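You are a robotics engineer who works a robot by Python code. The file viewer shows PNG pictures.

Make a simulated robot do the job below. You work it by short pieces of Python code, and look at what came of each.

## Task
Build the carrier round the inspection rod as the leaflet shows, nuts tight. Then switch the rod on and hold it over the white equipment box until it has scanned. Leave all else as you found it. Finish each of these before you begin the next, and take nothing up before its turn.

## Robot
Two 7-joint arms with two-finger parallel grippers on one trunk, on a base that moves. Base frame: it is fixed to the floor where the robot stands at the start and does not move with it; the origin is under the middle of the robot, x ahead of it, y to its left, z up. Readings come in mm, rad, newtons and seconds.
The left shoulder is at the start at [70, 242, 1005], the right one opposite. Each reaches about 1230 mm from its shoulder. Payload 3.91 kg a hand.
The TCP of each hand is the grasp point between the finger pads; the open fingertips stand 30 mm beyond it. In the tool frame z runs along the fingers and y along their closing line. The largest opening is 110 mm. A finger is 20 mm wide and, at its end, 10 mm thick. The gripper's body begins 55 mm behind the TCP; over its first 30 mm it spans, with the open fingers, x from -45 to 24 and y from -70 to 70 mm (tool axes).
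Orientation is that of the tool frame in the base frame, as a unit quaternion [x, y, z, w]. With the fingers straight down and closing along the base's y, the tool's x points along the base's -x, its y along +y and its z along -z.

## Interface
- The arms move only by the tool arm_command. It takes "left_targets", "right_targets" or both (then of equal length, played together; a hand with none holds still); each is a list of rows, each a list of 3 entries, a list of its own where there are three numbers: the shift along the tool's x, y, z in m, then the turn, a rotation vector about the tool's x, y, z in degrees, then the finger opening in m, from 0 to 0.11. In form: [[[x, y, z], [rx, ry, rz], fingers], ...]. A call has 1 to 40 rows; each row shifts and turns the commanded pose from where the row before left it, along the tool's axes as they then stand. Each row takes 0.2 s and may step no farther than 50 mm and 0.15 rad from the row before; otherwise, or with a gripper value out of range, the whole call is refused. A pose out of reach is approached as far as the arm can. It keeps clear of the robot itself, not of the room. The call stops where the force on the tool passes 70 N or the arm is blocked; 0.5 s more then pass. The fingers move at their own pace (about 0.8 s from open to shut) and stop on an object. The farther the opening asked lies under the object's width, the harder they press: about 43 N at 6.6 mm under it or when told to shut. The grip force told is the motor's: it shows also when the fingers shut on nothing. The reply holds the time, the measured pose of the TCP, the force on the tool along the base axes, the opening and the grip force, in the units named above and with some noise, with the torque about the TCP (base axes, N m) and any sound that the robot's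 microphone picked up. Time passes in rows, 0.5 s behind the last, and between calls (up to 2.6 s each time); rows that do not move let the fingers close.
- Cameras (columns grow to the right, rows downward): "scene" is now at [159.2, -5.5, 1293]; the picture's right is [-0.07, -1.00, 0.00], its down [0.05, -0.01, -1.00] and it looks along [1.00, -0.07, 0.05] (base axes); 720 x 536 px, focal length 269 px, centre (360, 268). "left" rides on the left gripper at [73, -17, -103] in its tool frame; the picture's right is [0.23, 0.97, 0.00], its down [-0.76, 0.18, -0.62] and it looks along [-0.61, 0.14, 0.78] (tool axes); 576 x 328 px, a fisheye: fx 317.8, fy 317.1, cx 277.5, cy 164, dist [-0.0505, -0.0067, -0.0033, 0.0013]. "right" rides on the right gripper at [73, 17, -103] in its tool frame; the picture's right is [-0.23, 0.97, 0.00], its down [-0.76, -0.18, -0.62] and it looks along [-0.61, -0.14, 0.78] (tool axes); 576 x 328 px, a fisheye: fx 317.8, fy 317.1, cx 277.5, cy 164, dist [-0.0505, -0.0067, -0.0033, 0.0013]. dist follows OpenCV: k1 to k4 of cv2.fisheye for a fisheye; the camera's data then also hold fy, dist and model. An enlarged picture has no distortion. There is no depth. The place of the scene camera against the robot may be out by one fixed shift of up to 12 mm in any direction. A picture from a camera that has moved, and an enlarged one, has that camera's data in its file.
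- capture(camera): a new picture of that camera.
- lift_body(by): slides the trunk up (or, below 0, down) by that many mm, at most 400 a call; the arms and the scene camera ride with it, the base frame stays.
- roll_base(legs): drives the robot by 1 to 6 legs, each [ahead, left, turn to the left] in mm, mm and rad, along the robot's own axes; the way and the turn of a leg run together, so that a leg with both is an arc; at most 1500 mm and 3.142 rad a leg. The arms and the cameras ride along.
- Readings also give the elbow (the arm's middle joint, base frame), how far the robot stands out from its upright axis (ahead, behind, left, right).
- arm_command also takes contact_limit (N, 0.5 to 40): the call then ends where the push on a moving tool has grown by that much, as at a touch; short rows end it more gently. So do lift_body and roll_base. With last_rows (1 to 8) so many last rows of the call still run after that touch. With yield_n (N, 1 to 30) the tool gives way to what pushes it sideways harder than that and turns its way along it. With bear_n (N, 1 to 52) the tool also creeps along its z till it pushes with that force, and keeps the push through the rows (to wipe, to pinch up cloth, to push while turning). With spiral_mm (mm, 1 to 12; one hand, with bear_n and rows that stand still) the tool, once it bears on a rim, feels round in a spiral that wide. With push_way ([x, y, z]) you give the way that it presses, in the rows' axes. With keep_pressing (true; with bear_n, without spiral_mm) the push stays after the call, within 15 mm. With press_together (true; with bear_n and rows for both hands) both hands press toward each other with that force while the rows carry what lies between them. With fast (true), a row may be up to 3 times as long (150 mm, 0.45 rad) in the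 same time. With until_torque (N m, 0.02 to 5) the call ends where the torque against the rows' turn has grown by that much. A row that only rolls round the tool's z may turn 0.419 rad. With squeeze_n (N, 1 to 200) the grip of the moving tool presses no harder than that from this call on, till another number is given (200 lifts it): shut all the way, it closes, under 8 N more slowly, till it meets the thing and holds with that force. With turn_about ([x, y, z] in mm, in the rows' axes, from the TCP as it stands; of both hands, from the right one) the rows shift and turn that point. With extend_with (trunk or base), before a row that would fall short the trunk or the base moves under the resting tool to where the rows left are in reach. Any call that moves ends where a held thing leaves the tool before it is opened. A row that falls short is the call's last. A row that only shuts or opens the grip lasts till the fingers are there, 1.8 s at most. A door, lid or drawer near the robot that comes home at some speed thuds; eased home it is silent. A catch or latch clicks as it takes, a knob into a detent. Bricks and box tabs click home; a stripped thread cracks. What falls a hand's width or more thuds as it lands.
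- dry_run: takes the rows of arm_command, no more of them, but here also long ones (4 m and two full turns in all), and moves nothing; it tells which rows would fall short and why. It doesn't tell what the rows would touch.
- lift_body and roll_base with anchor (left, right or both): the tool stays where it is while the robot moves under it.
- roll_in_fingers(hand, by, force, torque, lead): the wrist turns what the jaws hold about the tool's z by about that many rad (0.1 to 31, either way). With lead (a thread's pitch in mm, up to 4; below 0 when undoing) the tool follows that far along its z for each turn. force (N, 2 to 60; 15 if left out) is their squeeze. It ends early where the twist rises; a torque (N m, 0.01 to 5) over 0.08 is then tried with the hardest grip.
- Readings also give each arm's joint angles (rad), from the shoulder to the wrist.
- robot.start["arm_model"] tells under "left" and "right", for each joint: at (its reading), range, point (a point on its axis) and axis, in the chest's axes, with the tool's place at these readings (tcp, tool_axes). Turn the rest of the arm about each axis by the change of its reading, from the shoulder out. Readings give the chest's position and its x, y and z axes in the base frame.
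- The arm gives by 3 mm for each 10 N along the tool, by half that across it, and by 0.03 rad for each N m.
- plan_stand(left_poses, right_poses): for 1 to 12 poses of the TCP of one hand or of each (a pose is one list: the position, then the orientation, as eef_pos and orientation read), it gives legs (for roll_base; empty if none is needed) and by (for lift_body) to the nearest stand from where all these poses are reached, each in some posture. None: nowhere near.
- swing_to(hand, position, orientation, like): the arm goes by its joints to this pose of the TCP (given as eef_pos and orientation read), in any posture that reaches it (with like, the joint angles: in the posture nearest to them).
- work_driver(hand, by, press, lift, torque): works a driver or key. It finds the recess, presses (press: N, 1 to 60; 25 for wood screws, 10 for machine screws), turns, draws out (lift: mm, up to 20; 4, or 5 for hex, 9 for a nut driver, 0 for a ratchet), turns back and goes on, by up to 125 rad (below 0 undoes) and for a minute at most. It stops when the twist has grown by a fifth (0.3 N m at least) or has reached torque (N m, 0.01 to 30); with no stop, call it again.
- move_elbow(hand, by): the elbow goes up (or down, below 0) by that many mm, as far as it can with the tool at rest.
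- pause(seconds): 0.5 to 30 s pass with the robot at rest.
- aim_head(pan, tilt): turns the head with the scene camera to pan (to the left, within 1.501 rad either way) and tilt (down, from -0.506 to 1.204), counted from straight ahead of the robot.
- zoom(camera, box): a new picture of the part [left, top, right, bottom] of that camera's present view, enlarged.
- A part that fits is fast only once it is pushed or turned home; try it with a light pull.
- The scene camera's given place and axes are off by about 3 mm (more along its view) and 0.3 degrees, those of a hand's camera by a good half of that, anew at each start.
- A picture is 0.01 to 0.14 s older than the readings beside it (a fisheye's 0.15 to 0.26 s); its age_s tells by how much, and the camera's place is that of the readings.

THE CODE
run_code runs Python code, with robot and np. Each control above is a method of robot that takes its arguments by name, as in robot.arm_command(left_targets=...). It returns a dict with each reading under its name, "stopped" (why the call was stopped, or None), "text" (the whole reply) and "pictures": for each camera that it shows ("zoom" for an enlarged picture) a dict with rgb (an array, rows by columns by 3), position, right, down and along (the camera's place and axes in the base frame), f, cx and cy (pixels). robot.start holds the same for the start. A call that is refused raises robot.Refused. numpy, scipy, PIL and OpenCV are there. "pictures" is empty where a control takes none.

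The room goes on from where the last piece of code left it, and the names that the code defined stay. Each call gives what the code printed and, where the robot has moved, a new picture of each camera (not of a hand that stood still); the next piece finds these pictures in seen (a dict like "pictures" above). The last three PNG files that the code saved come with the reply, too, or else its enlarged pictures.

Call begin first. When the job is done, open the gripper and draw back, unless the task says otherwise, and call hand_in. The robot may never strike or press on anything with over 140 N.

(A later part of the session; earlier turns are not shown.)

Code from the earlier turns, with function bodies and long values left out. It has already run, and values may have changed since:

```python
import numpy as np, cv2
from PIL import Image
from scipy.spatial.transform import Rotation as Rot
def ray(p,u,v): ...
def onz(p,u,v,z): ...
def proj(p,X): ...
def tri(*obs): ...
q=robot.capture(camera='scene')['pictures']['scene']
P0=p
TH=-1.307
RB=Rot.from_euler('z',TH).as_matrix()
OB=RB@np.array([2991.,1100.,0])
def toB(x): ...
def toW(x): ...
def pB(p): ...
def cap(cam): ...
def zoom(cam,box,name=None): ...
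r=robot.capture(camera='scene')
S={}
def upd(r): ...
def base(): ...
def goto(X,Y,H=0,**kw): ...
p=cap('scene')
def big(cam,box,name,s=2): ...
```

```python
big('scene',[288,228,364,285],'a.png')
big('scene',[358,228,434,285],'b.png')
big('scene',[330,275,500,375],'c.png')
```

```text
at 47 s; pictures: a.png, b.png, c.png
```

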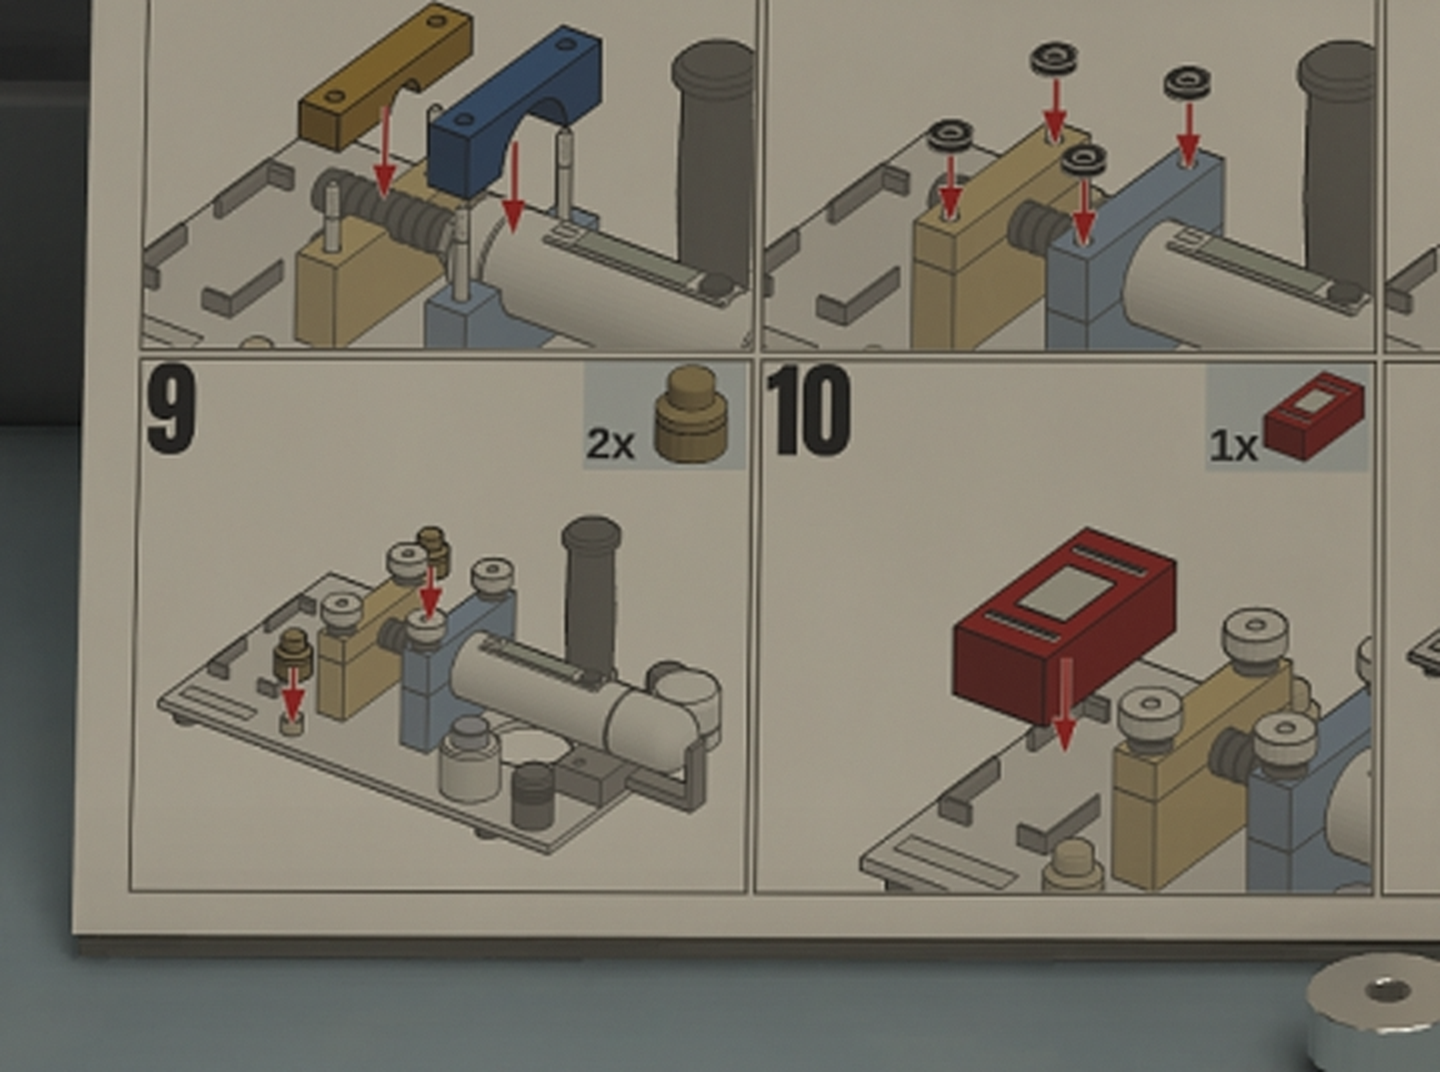

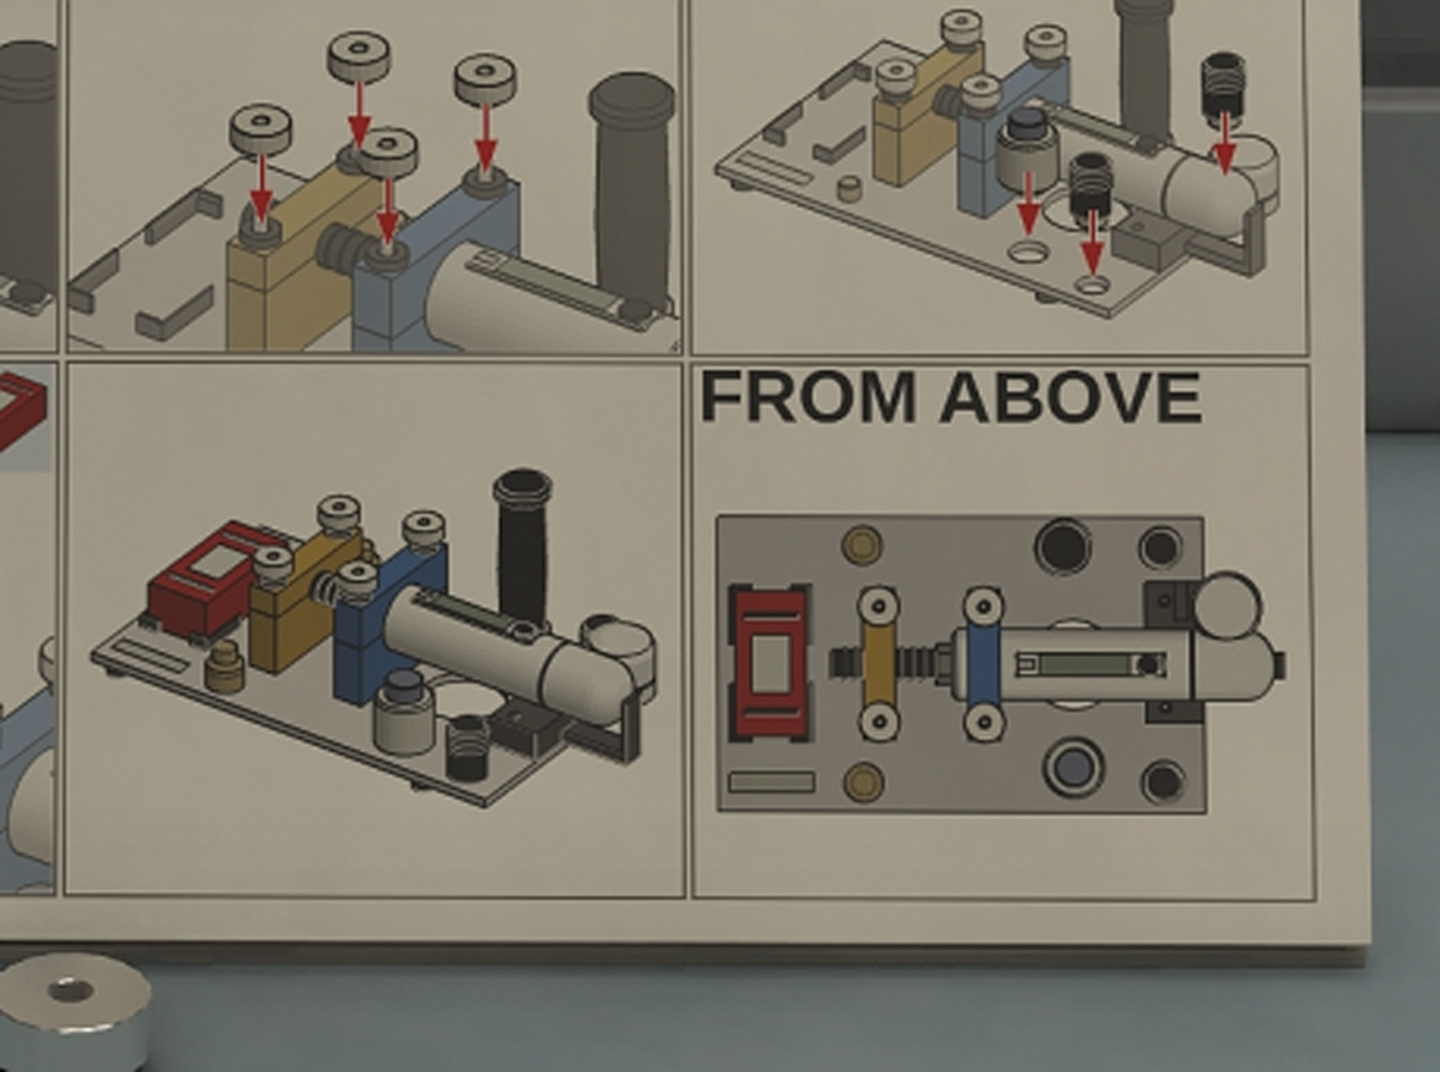

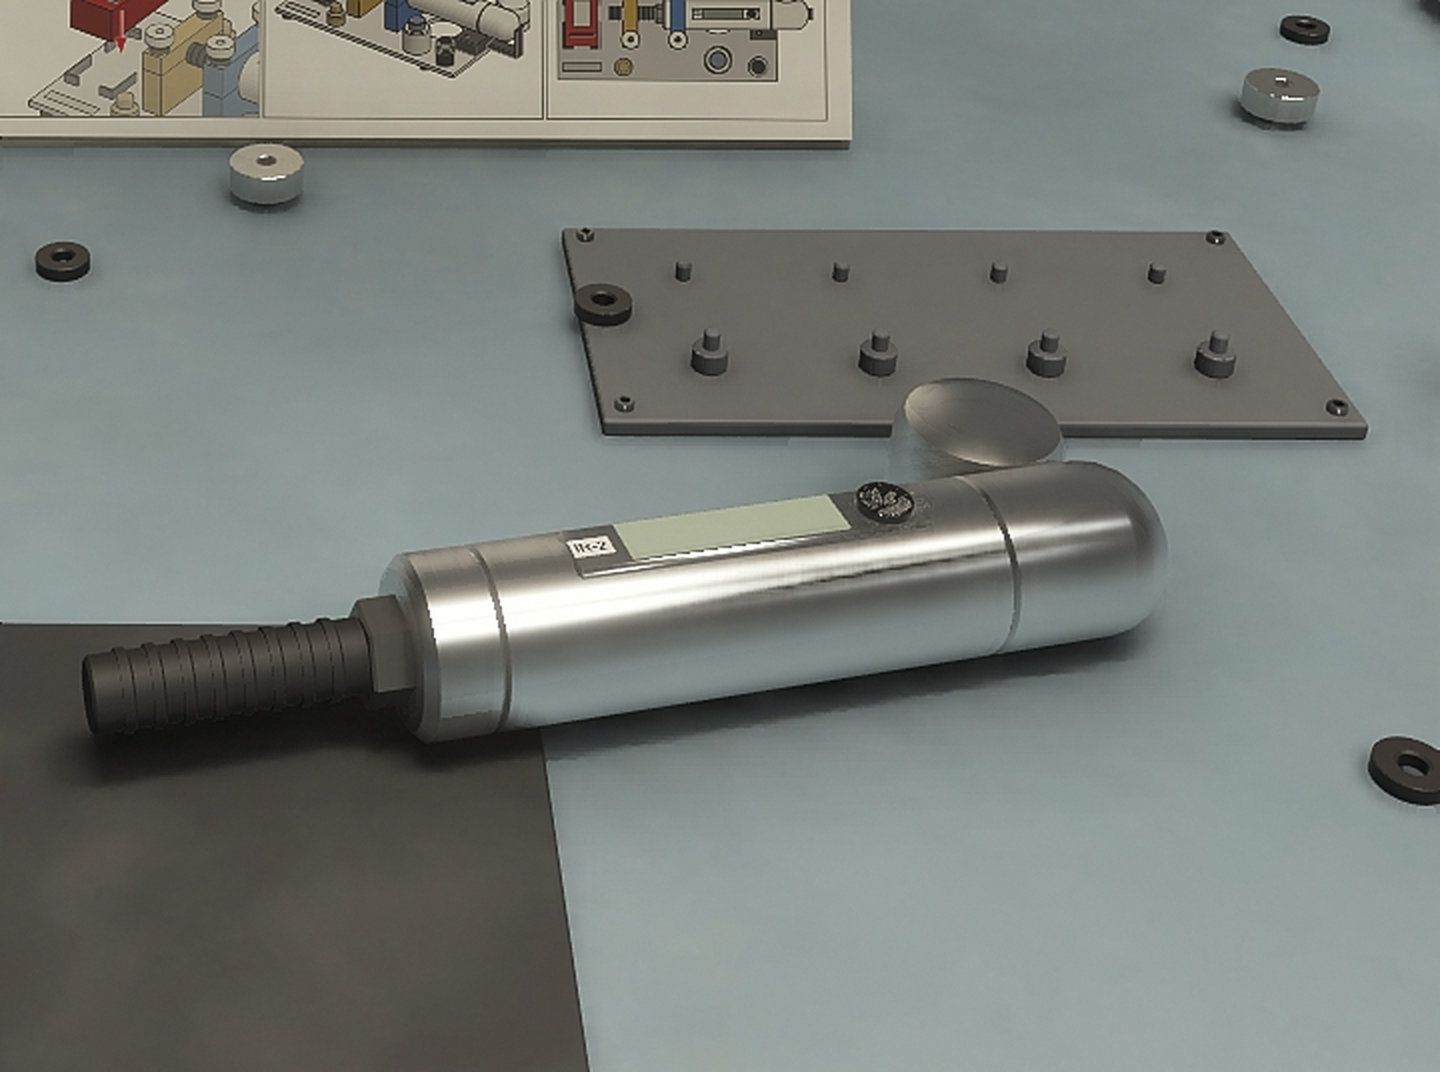

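```python
P1=cap('scene')
Z1a=zoom('scene',[290,255,410,345]); Z1b=zoom('scene',[390,255,510,345]); Z1c=zoom('scene',[480,215,660,349])
goto(-420,-300)
upd(robot.aim_head(pan=0,tilt=0.6))
P2=cap('scene'); print(P2['position'])
Z2=big('scene',[220,160,620,400],'a.png')
```

```text
base [-420.788 -304.974    0.01 ]
[-261.551 -300.645 1224.9  ]
at 52 s; pictures: scene, right, left, a.png
```

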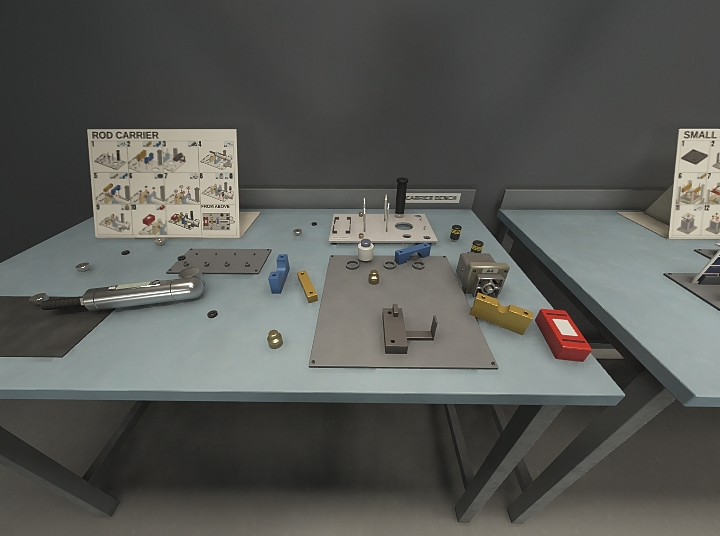

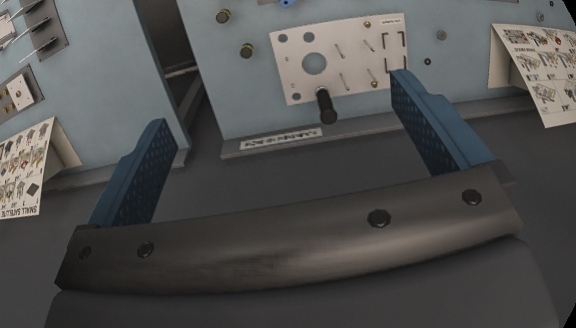

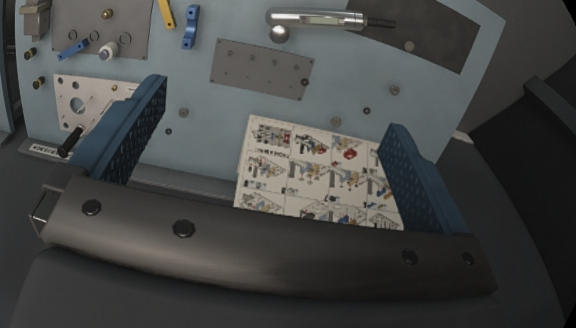

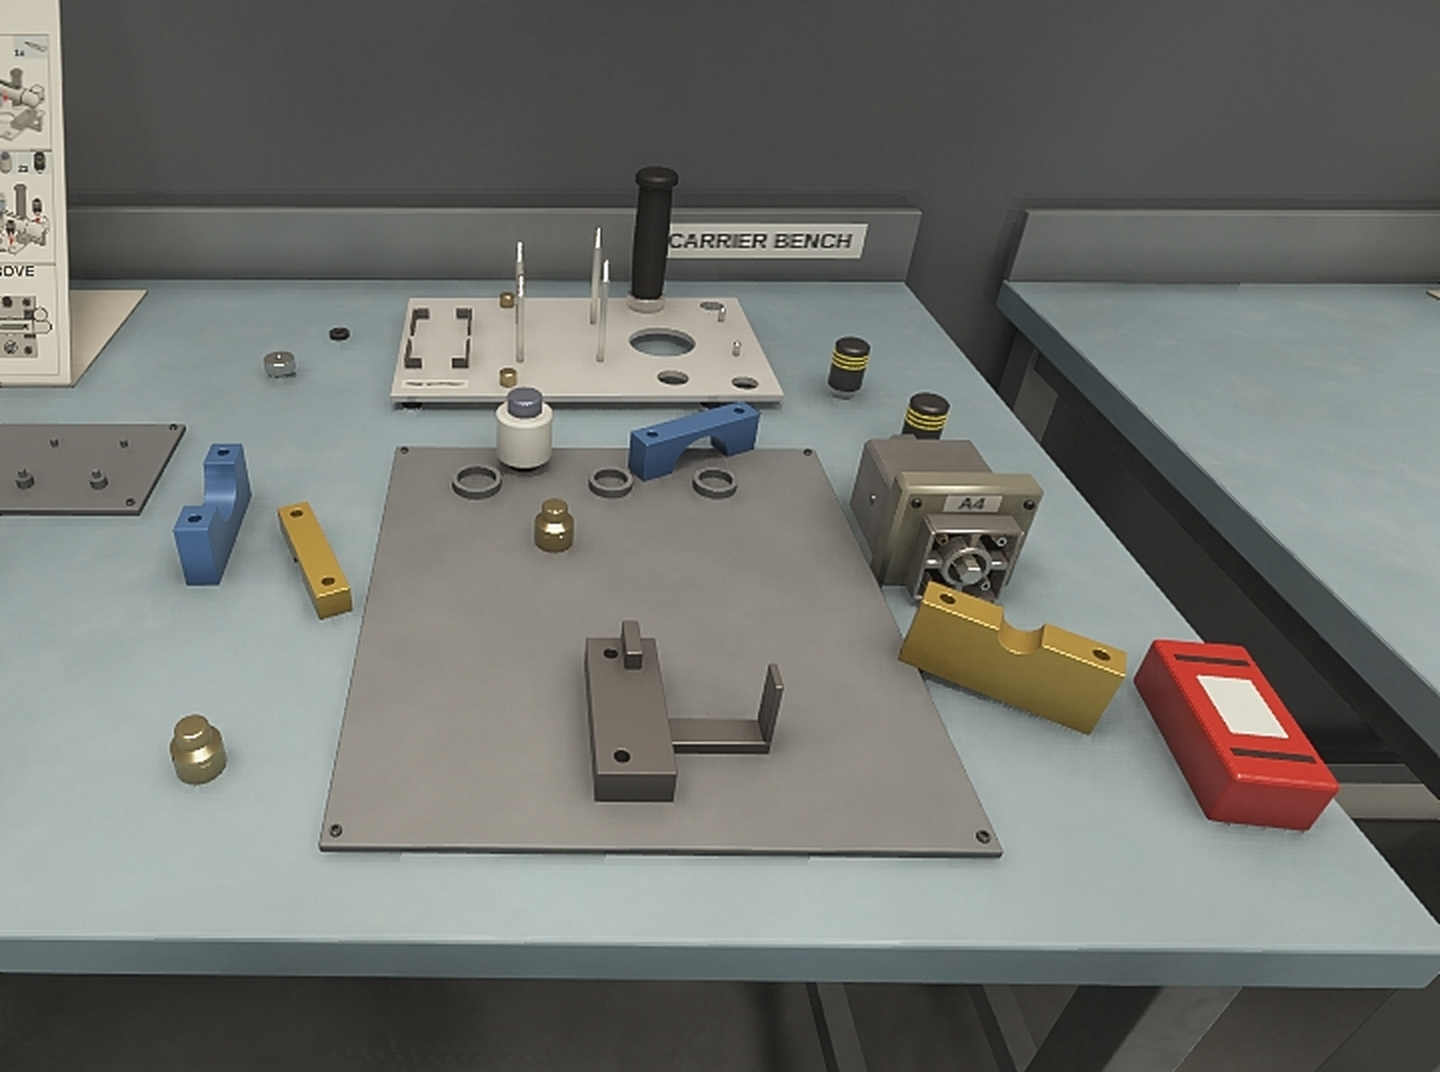

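```python
Z2a=big('scene',[320,170,460,274],'a.png')
Image.fromarray(Z1c['rgb']).resize((1440,1072),Image.LANCZOS).save('b.png')
Z2b=big('scene',[150,215,290,319],'c.png')
print(tri((P1,660,404),(P2,309,367)), tri((P1,540,295),(P2,331,256)),tri((P1,497,352),(P2,213,314)))
```

```text
(array([  -1.284, -218.475,  855.157]), array([2.2, 2.2])) (array([ 327.213, -221.508,  854.397]), array([1.99, 1.99])) (array([115.78 , -11.936, 852.65 ]), array([1.37, 1.37]))
at 52 s; pictures: a.png, b.png, c.png
```

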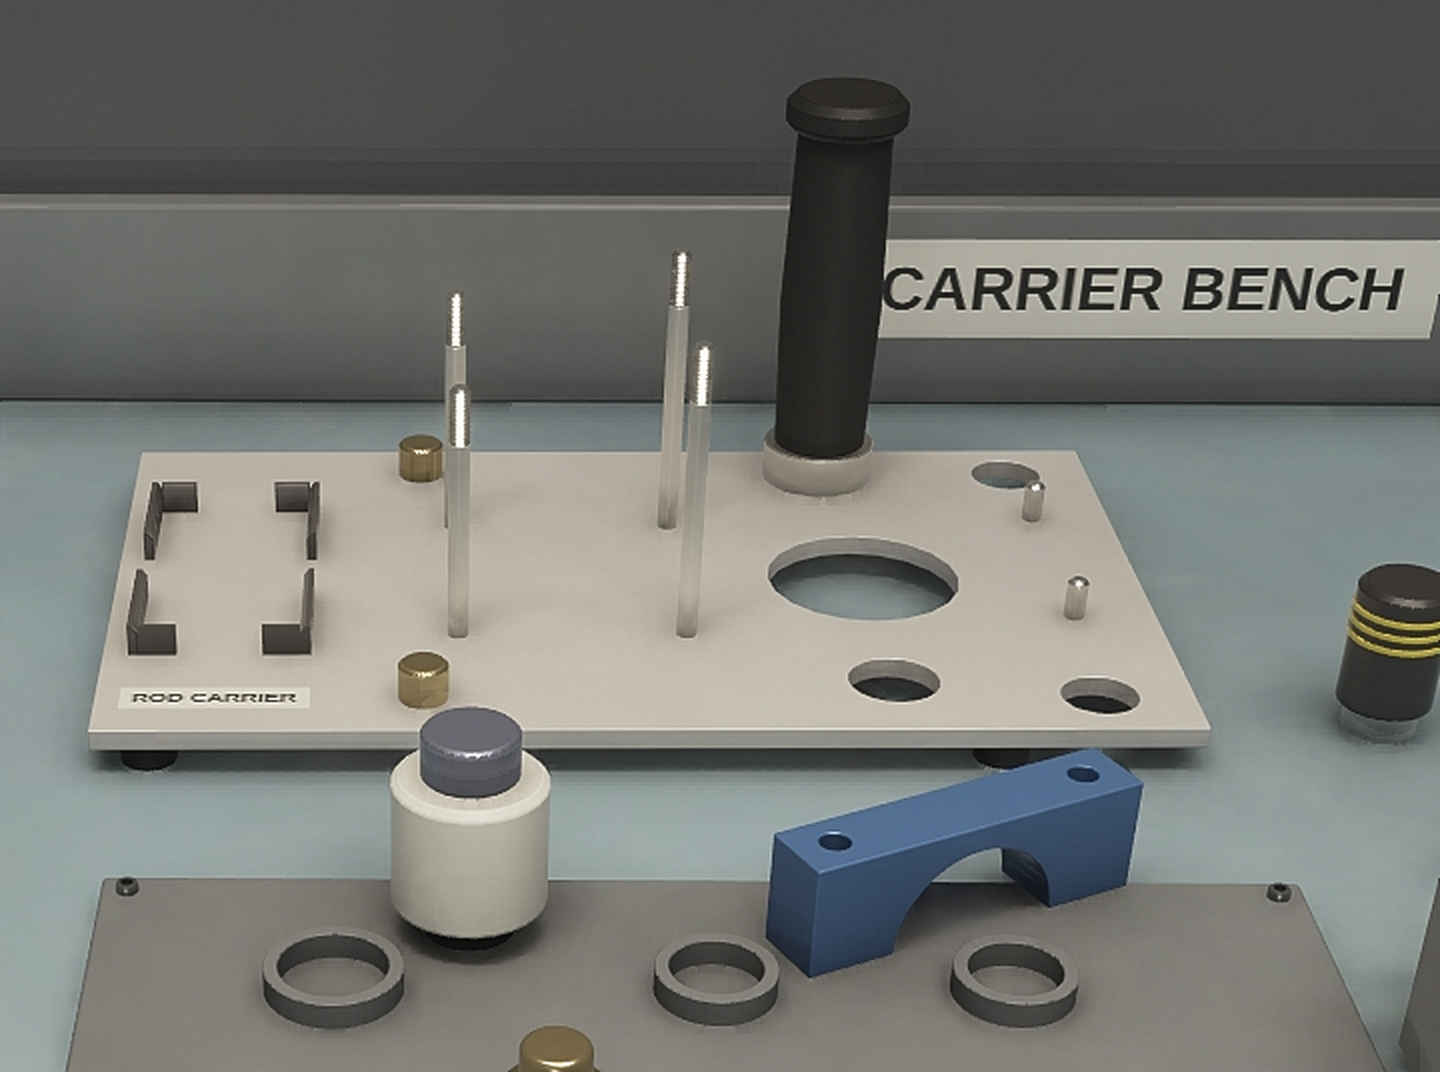

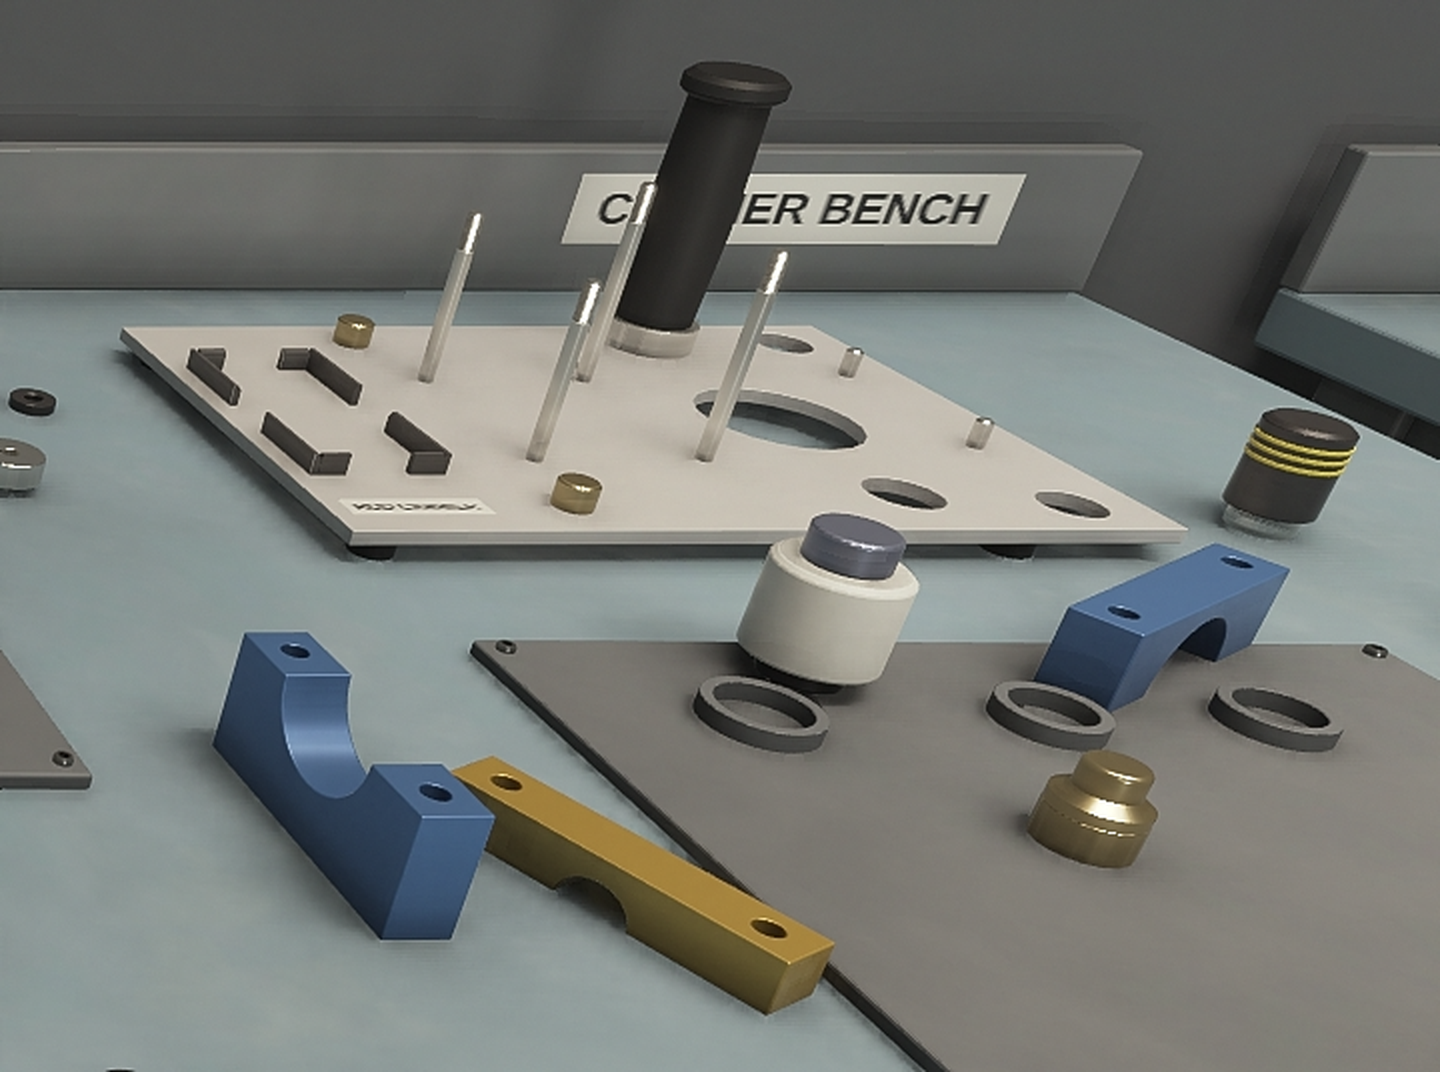

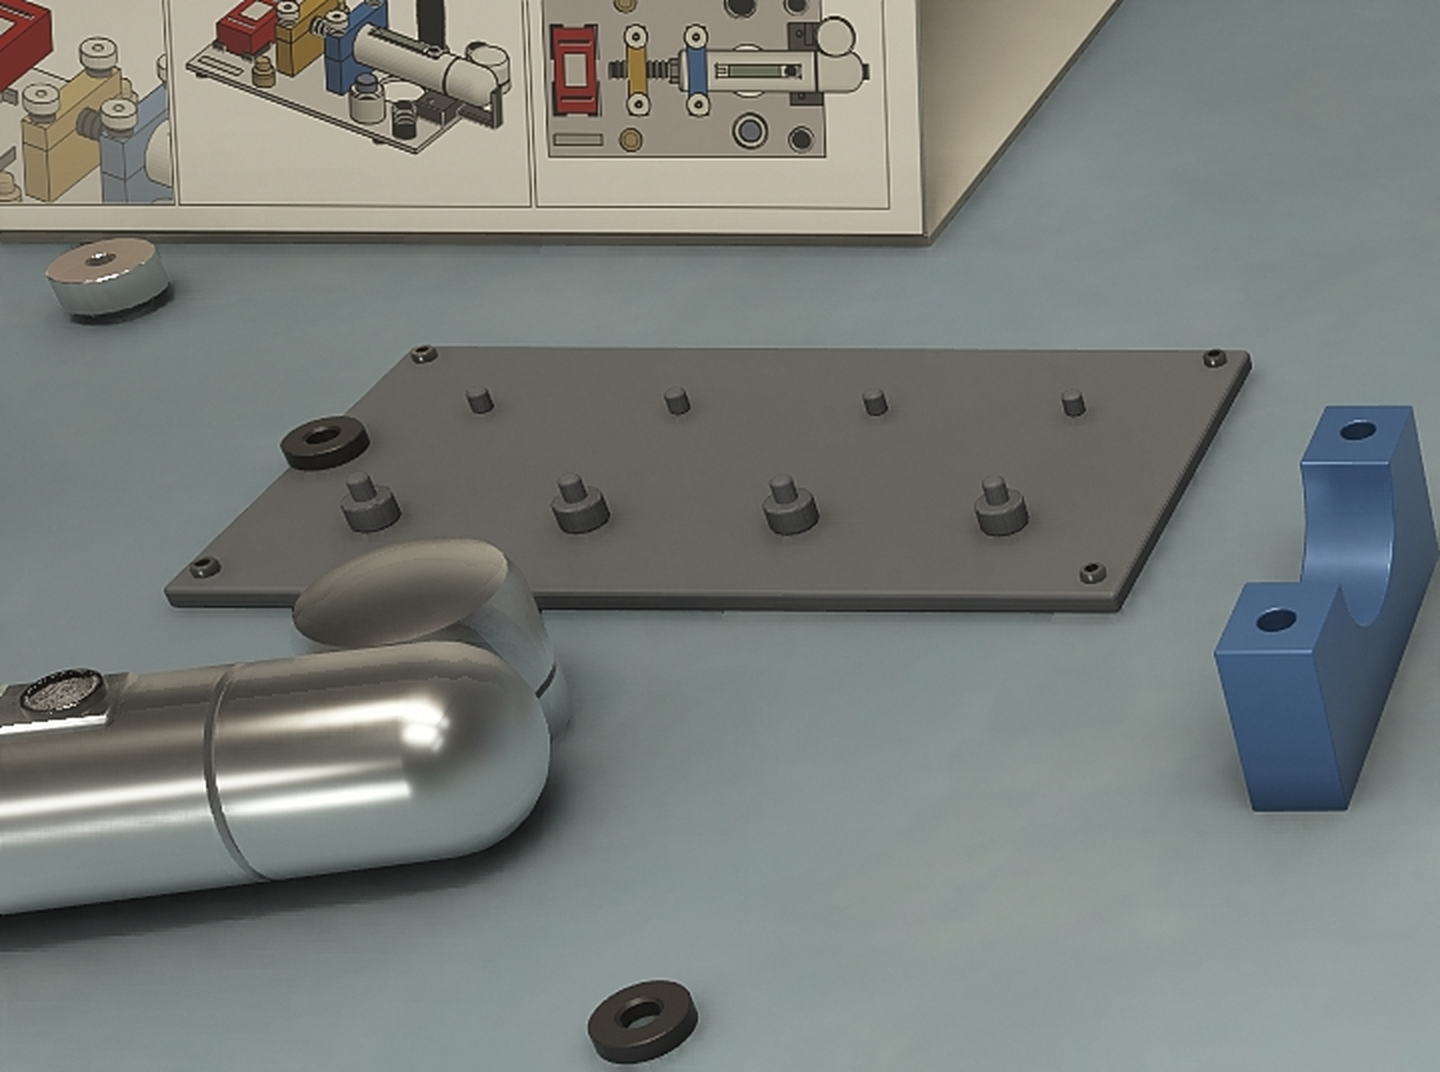

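```python
def h2(u): return (u+0.5)/2-0.5
def T2(a,ua,va,b,ub,vb): return tri((a,h2(ua),h2(va)),(b,h2(ub),h2(vb)))
F={'cFL':((90,732),(352,531)),'cFR':((1210,730),(1187,529)),'cBL':((143,453),(122,328)),'cBR':((1076,451),(812,326)),
'yB':((456,294),(476,213)),'yF':((460,386),(594,281)),'bB':((682,252),(649,183)),'bF':((705,343),(782,252)),
'yFb':((458,633),(535,458)),'bFb':((687,633),(705,458)),'bBb':((667,526),(582,379)),
'handle':((848,96),(738,77)),'pinB':((1035,483),(854,348)),'pinF':((1078,578),(985,419)),'hW':((894,680),(904,493)),'hLF':((1100,695),(1072,504)),'hLB':((1005,475),(783,343)),
'brF':((423,663),(578,484)),'brB':((421,444),(355,322)),'white':((471,729),(856,533)),'bcap1':((835,841),(1124,612)),'bcap2':((1083,774),(1237,562)),'lamp1':((1401,582),(1310,424))}
for k,(a,b) in F.items(): print(k,*T2(Z2a,*a,Z1c,*b))
for k,(u,v,z) in {'ylow1':(947,598,890),'ylow2':(1101,655,890),'blow1':(223,452,890),'blow2':(194,519,890),'ycap1':(296,513,868),'ycap2':(328,581,868),'rest1':(610,653,875),'rest2':(621,756,875),'brass1':(194,726,880),'brass2':(555,507,883),'red':(1240,706,885),'lamp2':(928,403,900),'A4':(970,480,930),'nut':(279,358,865),'w':(339,332,855)}.items():
    print(k,onz(Z2,h2(u),h2(v),z))
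```

```text
cFL [ 389.68  -209.684  862.684] [1.14 1.14]
cFR [ 391.205 -509.529  864.104] [1.18 1.18]
cBL [ 572.593 -207.897  862.766] [0.83 0.83]
cBR [ 574.188 -508.28   864.176] [0.9 0.9]
yB [ 517.788 -307.721  936.754] [1.13 1.13]
yF [ 445.813 -308.404  937.549] [0.78 0.78]
bB [ 518.604 -372.71   949.257] [1.18 1.18]
bF [ 446.525 -373.608  949.287] [0.48 0.48]
yFb [ 444.867 -308.629  864.464] [1.14 1.14]
bFb [ 445.258 -373.618  864.579] [1.13 1.13]
bBb [ 517.937 -372.917  863.901] [1.27 1.27]
handle [ 555.262 -421.91   982.27 ] [0.44 0.44]
pinB [ 523.893 -484.717  875.803] [1.19 1.19]
pinF [ 457.18  -485.089  876.163] [0.86 0.86]
hW [ 418.03  -428.659  864.272] [1.04 1.04]
hLF [ 409.752 -483.733  864.363] [1.04 1.04]
hLB [ 555.5   -482.324  864.172] [1. 1.]
brF [ 407.885 -298.831  873.481] [0.41 0.41]
brB [ 556.122 -297.54   873.246] [0.72 0.72]
white [ 305.906 -310.36   909.836] [0.37 0.37]
bcap1 [ 296.168 -396.112  886.448] [0.98 0.98]
bcap2 [ 328.142 -460.418  886.535] [1.04 1.04]
lamp1 [ 414.707 -560.754  895.655] [0.49 0.49]
ylow1 [ 125.299 -529.827  890.   ]
ylow2 [  83.686 -589.599  890.   ]
blow1 [ 263.904 -115.713  890.   ]
blow2 [ 191.236 -116.721  890.   ]
ycap1 [ 227.881 -166.726  868.   ]
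ycap2 [ 162.266 -197.104  868.   ]
rest1 [  98.377 -352.135  875.   ]
rest2 [  32.099 -351.732  875.   ]
brass1 [  43.695 -154.914  880.   ]
brass2 [ 214.917 -327.869  883.   ]
red [  55.643 -642.172  885.   ]
lamp2 [ 314.474 -583.61   900.   ]
A4 [ 176.681 -550.646  930.   ]
nut [ 445.495 -112.367  865.   ]
w [ 515.46  -149.825  855.   ]
at 52 s; pictures: none, as the robot has not moved
```

```python
from scipy.optimize import least_squares
AM=robot.start['arm_model']
def chest():
    return toB(S['chest position']), RB.T@np.array(S['chest axes']).T
print(chest())
def fk(hand,q,full=False):
    m=AM[hand]; R=np.eye(3); t=np.zeros(3); pts=[]
    for a,pt,q0,qq in zip(m['axis'],m['point'],m['at'],q):
        a=np.array(a)/np.linalg.norm(a); pt=np.array(pt)
        pts.append(R@pt+t)
        Ri=Rot.from_rotvec(a*(qq-q0)).as_matrix()
        t=t+R@(pt-Ri@pt); R=R@Ri
    P=R@np.array(m['tcp'])+t; RR=R@np.array(m['tool_axes']).T
    return (P,RR,pts) if full else (P,RR)
def pose(hand):
    return toB(S[hand+'_eef_pos']), RB.T@Rot.from_quat(S[hand+'_orientation']).as_matrix()
def Rd(yaw=0,tilt=0):
    # fingers down, camera on the robot's side; yaw deg about Z; tilt: fingers lean ahead
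    R0=np.array([[-1,0,0],[0,1,0],[0,0,-1.]])
    return Rot.from_euler('z',yaw,degrees=True).as_matrix()@Rot.from_euler('y',-tilt,degrees=True).as_matrix()@R0
c,Rc=chest()
for h in ('left','right'):
    P,R=fk(h,S[h+'_joint angles']); print(c+Rc@P,pose(h)[0]); print(Rc@R)
def ik(hand,pos,R,q0,cpos=None,w=3.0,qref=None):
    c,Rc=chest()
    if cpos is not None: c=np.array(cpos)
    rg=np.array(AM[hand]['range']); mid=rg.mean(1); half=(rg[:,1]-rg[:,0])/2
    def f(q):
        P,RR=fk(hand,q)
        e=[c+Rc@P-pos, 300*Rot.from_matrix((Rc@RR).T@R).as_rotvec(), w*((q-mid)/half)**3 if qref is None else w*(q-qref)]
        return np.concatenate(e)
    s=least_squares(f,np.clip(q0,rg[:,0]+1e-3,rg[:,1]-1e-3),bounds=(rg[:,0],rg[:,1]))
    _,_,pts=fk(hand,s.x,True)
    return s.x,np.linalg.norm(s.fun[:6]),c+Rc@pts[3]
rng=np.random.default_rng(0)
def iks(hand,pos,R,n=12,cpos=None):
    rg=np.array(AM[hand]['range']); out=[]
    for i in range(n):
        q,e,el=ik(hand,np.array(pos,float),R,rng.uniform(rg[:,0],rg[:,1]),cpos)
        if e<2 and not any(np.abs(q-o[0]).max()<0.3 for o in out): out.append((q,el))
    return out
for cz in (1005,1250):
  for o in iks('right',[400,-400,950],Rd(0),cpos=[c[0],-200,cz]): print(cz,*o)
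```

```text
(array([-410.955, -301.933, 1004.6  ]), array([[ 1.   , -0.009,  0.007],
       [ 0.009,  1.   ,  0.001],
       [-0.007, -0.001,  1.   ]]))
[ 111.051   44.502 1422.304] [ 120.302   46.6   1416.8  ]
[[-1.    -0.008  0.005]
 [-0.008  1.    -0.002]
 [-0.005 -0.002 -1.   ]]
[ 292.426 -471.909 1429.759] [ 302.816 -470.373 1423.8  ]
[[-1.    -0.01   0.005]
 [-0.01   1.    -0.001]
 [-0.005 -0.001 -1.   ]]
1005 [-0.966  2.51   0.948  1.655 -1.1    1.323 -2.321] [  42.927 -734.415 1246.323]
1005 [ 1.899  0.728 -1.784  1.655 -1.327  1.56  -2.232] [  64.858 -771.838 1136.496]
1005 [ 1.879  0.731 -1.755  1.655  1.8   -1.576  0.913] [  66.205 -773.053 1128.977]
1250 [ 1.489  0.742 -1.663  1.666  1.496 -1.43   0.941] [  79.143 -777.435 1212.837]
1250 [ 1.541  0.737 -1.736  1.666 -1.611  1.389 -2.198] [  81.939 -775.487 1231.925]
at 52 s; pictures: none, as the robot has not moved
```

```python
GAP={'left':0.11,'right':0.11}
def st(hand='right'):
    P,R=pose(hand)
    yaw=np.degrees(np.arctan2(-R[1,0],-R[0,0]))
    F=RB.T@np.array(S[hand+'_ft_force']); T=RB.T@np.array(S[hand+'_wrist_torque'])
    print(f"{hand} P={np.round(P,2)} yaw={yaw:.2f} z={np.round(R[:,2],4)} F={np.round(F,1)} T={np.round(T,2)} gap={S[hand+'_finger_gap']} grip={S[hand+'_grasp_force']} q={np.round(S[hand+'_joint angles'],2)}")
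KNOWN=('time:','left_','right_','trunk travel','robot x','stands out','chest ','head pan')
def extra(r):
    t=[l for l in r['text'].split('\n') if l.strip() and not l.startswith(KNOWN)]
    if t: print('  >>',' | '.join(t))
def swing(hand,pos,R,like=None):
    kw={} if like is None else {'like':[float(x) for x in like]}
    r=upd(robot.swing_to(hand=hand,position=[float(x) for x in toW(pos)],orientation=[float(x) for x in Rot.from_matrix(RB@R).as_quat()],**kw)); extra(r); return r
def mkrows(P0,R0,P1,R1,gap,step=35,rstep=0.12):
    rv=Rot.from_matrix(R0.T@R1).as_rotvec()
    n=int(max(1,np.ceil(np.linalg.norm(P1-P0)/step),np.ceil(np.linalg.norm(rv)/rstep)))
    rows=[];R=R0
    for i in range(n):
        d=R.T@(P1-P0)/n/1000
        rows.append([[float(x) for x in d],[float(x) for x in np.degrees(rv/n)],float(gap)])
        R=R@Rot.from_rotvec(rv/n).as_matrix()
    return rows
LAST={}
def cmd(hand,rows,**kw):
    r=None
    for i in range(0,len(rows),40):
        r=upd(robot.arm_command(**{hand+'_targets':rows[i:i+40]},**kw)); extra(r)
        LAST.update({k:pB(v) for k,v in r['pictures'].items()})
        if r['stopped']: break
    return r
def mv(pos=None,R=None,gap=None,hand='right',step=35,rstep=0.12,hold=0,**kw):
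    P0,R0=pose(hand)
    if gap is not None: GAP[hand]=gap/1000
    P1=P0 if pos is None else np.array([P0[i] if pos[i] is None else pos[i] for i in range(3)],float)
    rows=mkrows(P0,R0,P1,R0 if R is None else R,GAP[hand],step,rstep)+[[[0,0,0],[0,0,0],GAP[hand]]]*hold
    return cmd(hand,rows,**kw)
def rel(d,hand='right',**kw): return mv(pose(hand)[0]+np.array(d,float),hand=hand,**kw)
def grip(gap,hand='right',**kw):
    GAP[hand]=gap/1000
    return cmd(hand,[[[0,0,0],[0,0,0],GAP[hand]]],**kw)
def wait(t=0.5):
    r=upd(robot.pause(seconds=t)); extra(r); return r
goto(-420,-200)
r=upd(robot.lift_body(by=150)); extra(r)
q,e,el=ik('right',np.array([300,-400,1250.]),Rd(0),np.array([1.9,0.73,-1.7,1.66,1.8,-1.6,0.9])); print(q,e,el)
swing('right',[300,-400,1250.],Rd(0),like=q); st()
```

```text
base [-416.49  -201.619    0.001]
[ 2.136  0.777 -1.766  1.792  2.004 -1.686  1.   ] 0.01957398695453925 [   4.724 -797.677 1366.774]
right P=[ 300.77 -400.11 1249.9 ] yaw=-0.00 z=[-0.003  0.    -1.   ] F=[ 1.  -0.4 -0.2] T=[-0.03 -0.    0.  ] gap=110.2 grip=0.1 q=[ 2.09  0.79 -1.7   1.81  1.98 -1.72  1.03]
at 64 s; pictures: scene, right, left
```

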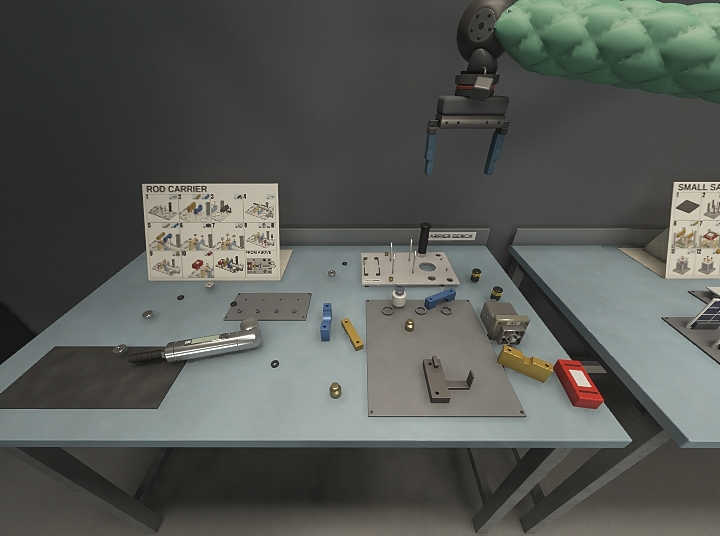

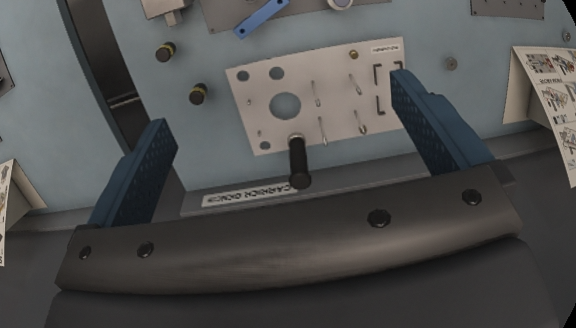

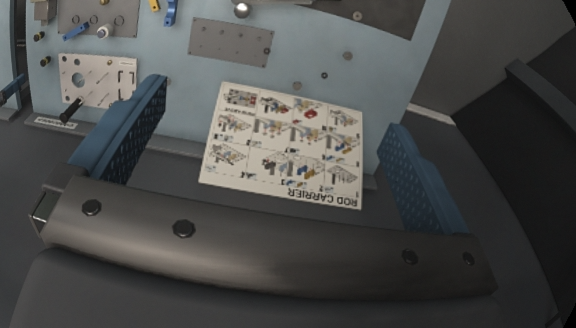

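```python
mv([420,-380,1060],Rd(0)); st()
for i in range(4):
    wait(0.5); p=cap('right'); P,R=pose('right')
    print(P, p['position'], R.T@(p['position']-P), R.T@p['along'])
z=zoom('right',[200,20,392,130],'a.png'); print({k:v for k,v in z.items() if k!='rgb'},z['rgb'].shape)
z=zoom('right',[250,40,346,95],'b.png'); print({k:v for k,v in z.items() if k!='rgb'},z['rgb'].shape)
z=zoom('right',[250,40,330,120],'c.png'); print({k:v for k,v in z.items() if k!='rgb'},z['rgb'].shape)
```

```text
>> right joints allow a turn about the tool's z of: [2.094, -3.84]
right P=[ 421.32 -376.01 1061.6 ] yaw=-0.00 z=[-0.003  0.    -1.   ] F=[-0.2  0.6 -0.7] T=[ 0.03  0.01 -0.03] gap=110.2 grip=0.1 q=[ 1.86  0.67 -1.8   1.63  1.79 -1.51  0.92]
[ 421.347 -375.912 1061.6  ] [ 349.237 -358.715 1165.6  ] [  72.402   17.236 -103.791] [-0.608 -0.142  0.781]
[ 420.883 -376.098 1062.1  ] [ 348.676 -358.874 1166.   ] [  72.498   17.262 -103.691] [-0.608 -0.142  0.781]
[ 420.909 -376.001 1062.   ] [ 348.676 -358.874 1165.9  ] [  72.524   17.166 -103.691] [-0.608 -0.142  0.781]
[ 421.005 -376.027 1062.   ] [ 348.772 -358.9   1165.9  ] [  72.524   17.166 -103.691] [-0.608 -0.142  0.781]
{'position': array([ 348.772, -358.9  , 1165.9  ]), 'right': array([0.229, 0.974, 0.   ]), 'down': array([ 0.762, -0.179,  0.622]), 'along': array([ 0.606, -0.142, -0.783]), 'f': 835.6, 'cx': 227.5, 'cy': 552.3, 'age_s': 0.201} (576, 576, 3)
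{'position': array([ 348.772, -358.9  , 1165.9  ]), 'right': array([0.229, 0.974, 0.   ]), 'down': array([ 0.762, -0.179,  0.622]), 'along': array([ 0.606, -0.142, -0.783]), 'f': 1763.7, 'cx': 162.9, 'cy': 857.9, 'age_s': 0.201} (576, 576, 3)
{'position': array([ 348.772, -358.9  , 1165.9  ]), 'right': array([0.229, 0.974, 0.   ]), 'down': array([ 0.762, -0.179,  0.622]), 'along': array([ 0.606, -0.142, -0.783]), 'f': 2049.7, 'cx': 200.3, 'cy': 862.4, 'age_s': 0.201} (576, 576, 3)
at 68 s; pictures: scene, right, a.png, b.png, c.png
```

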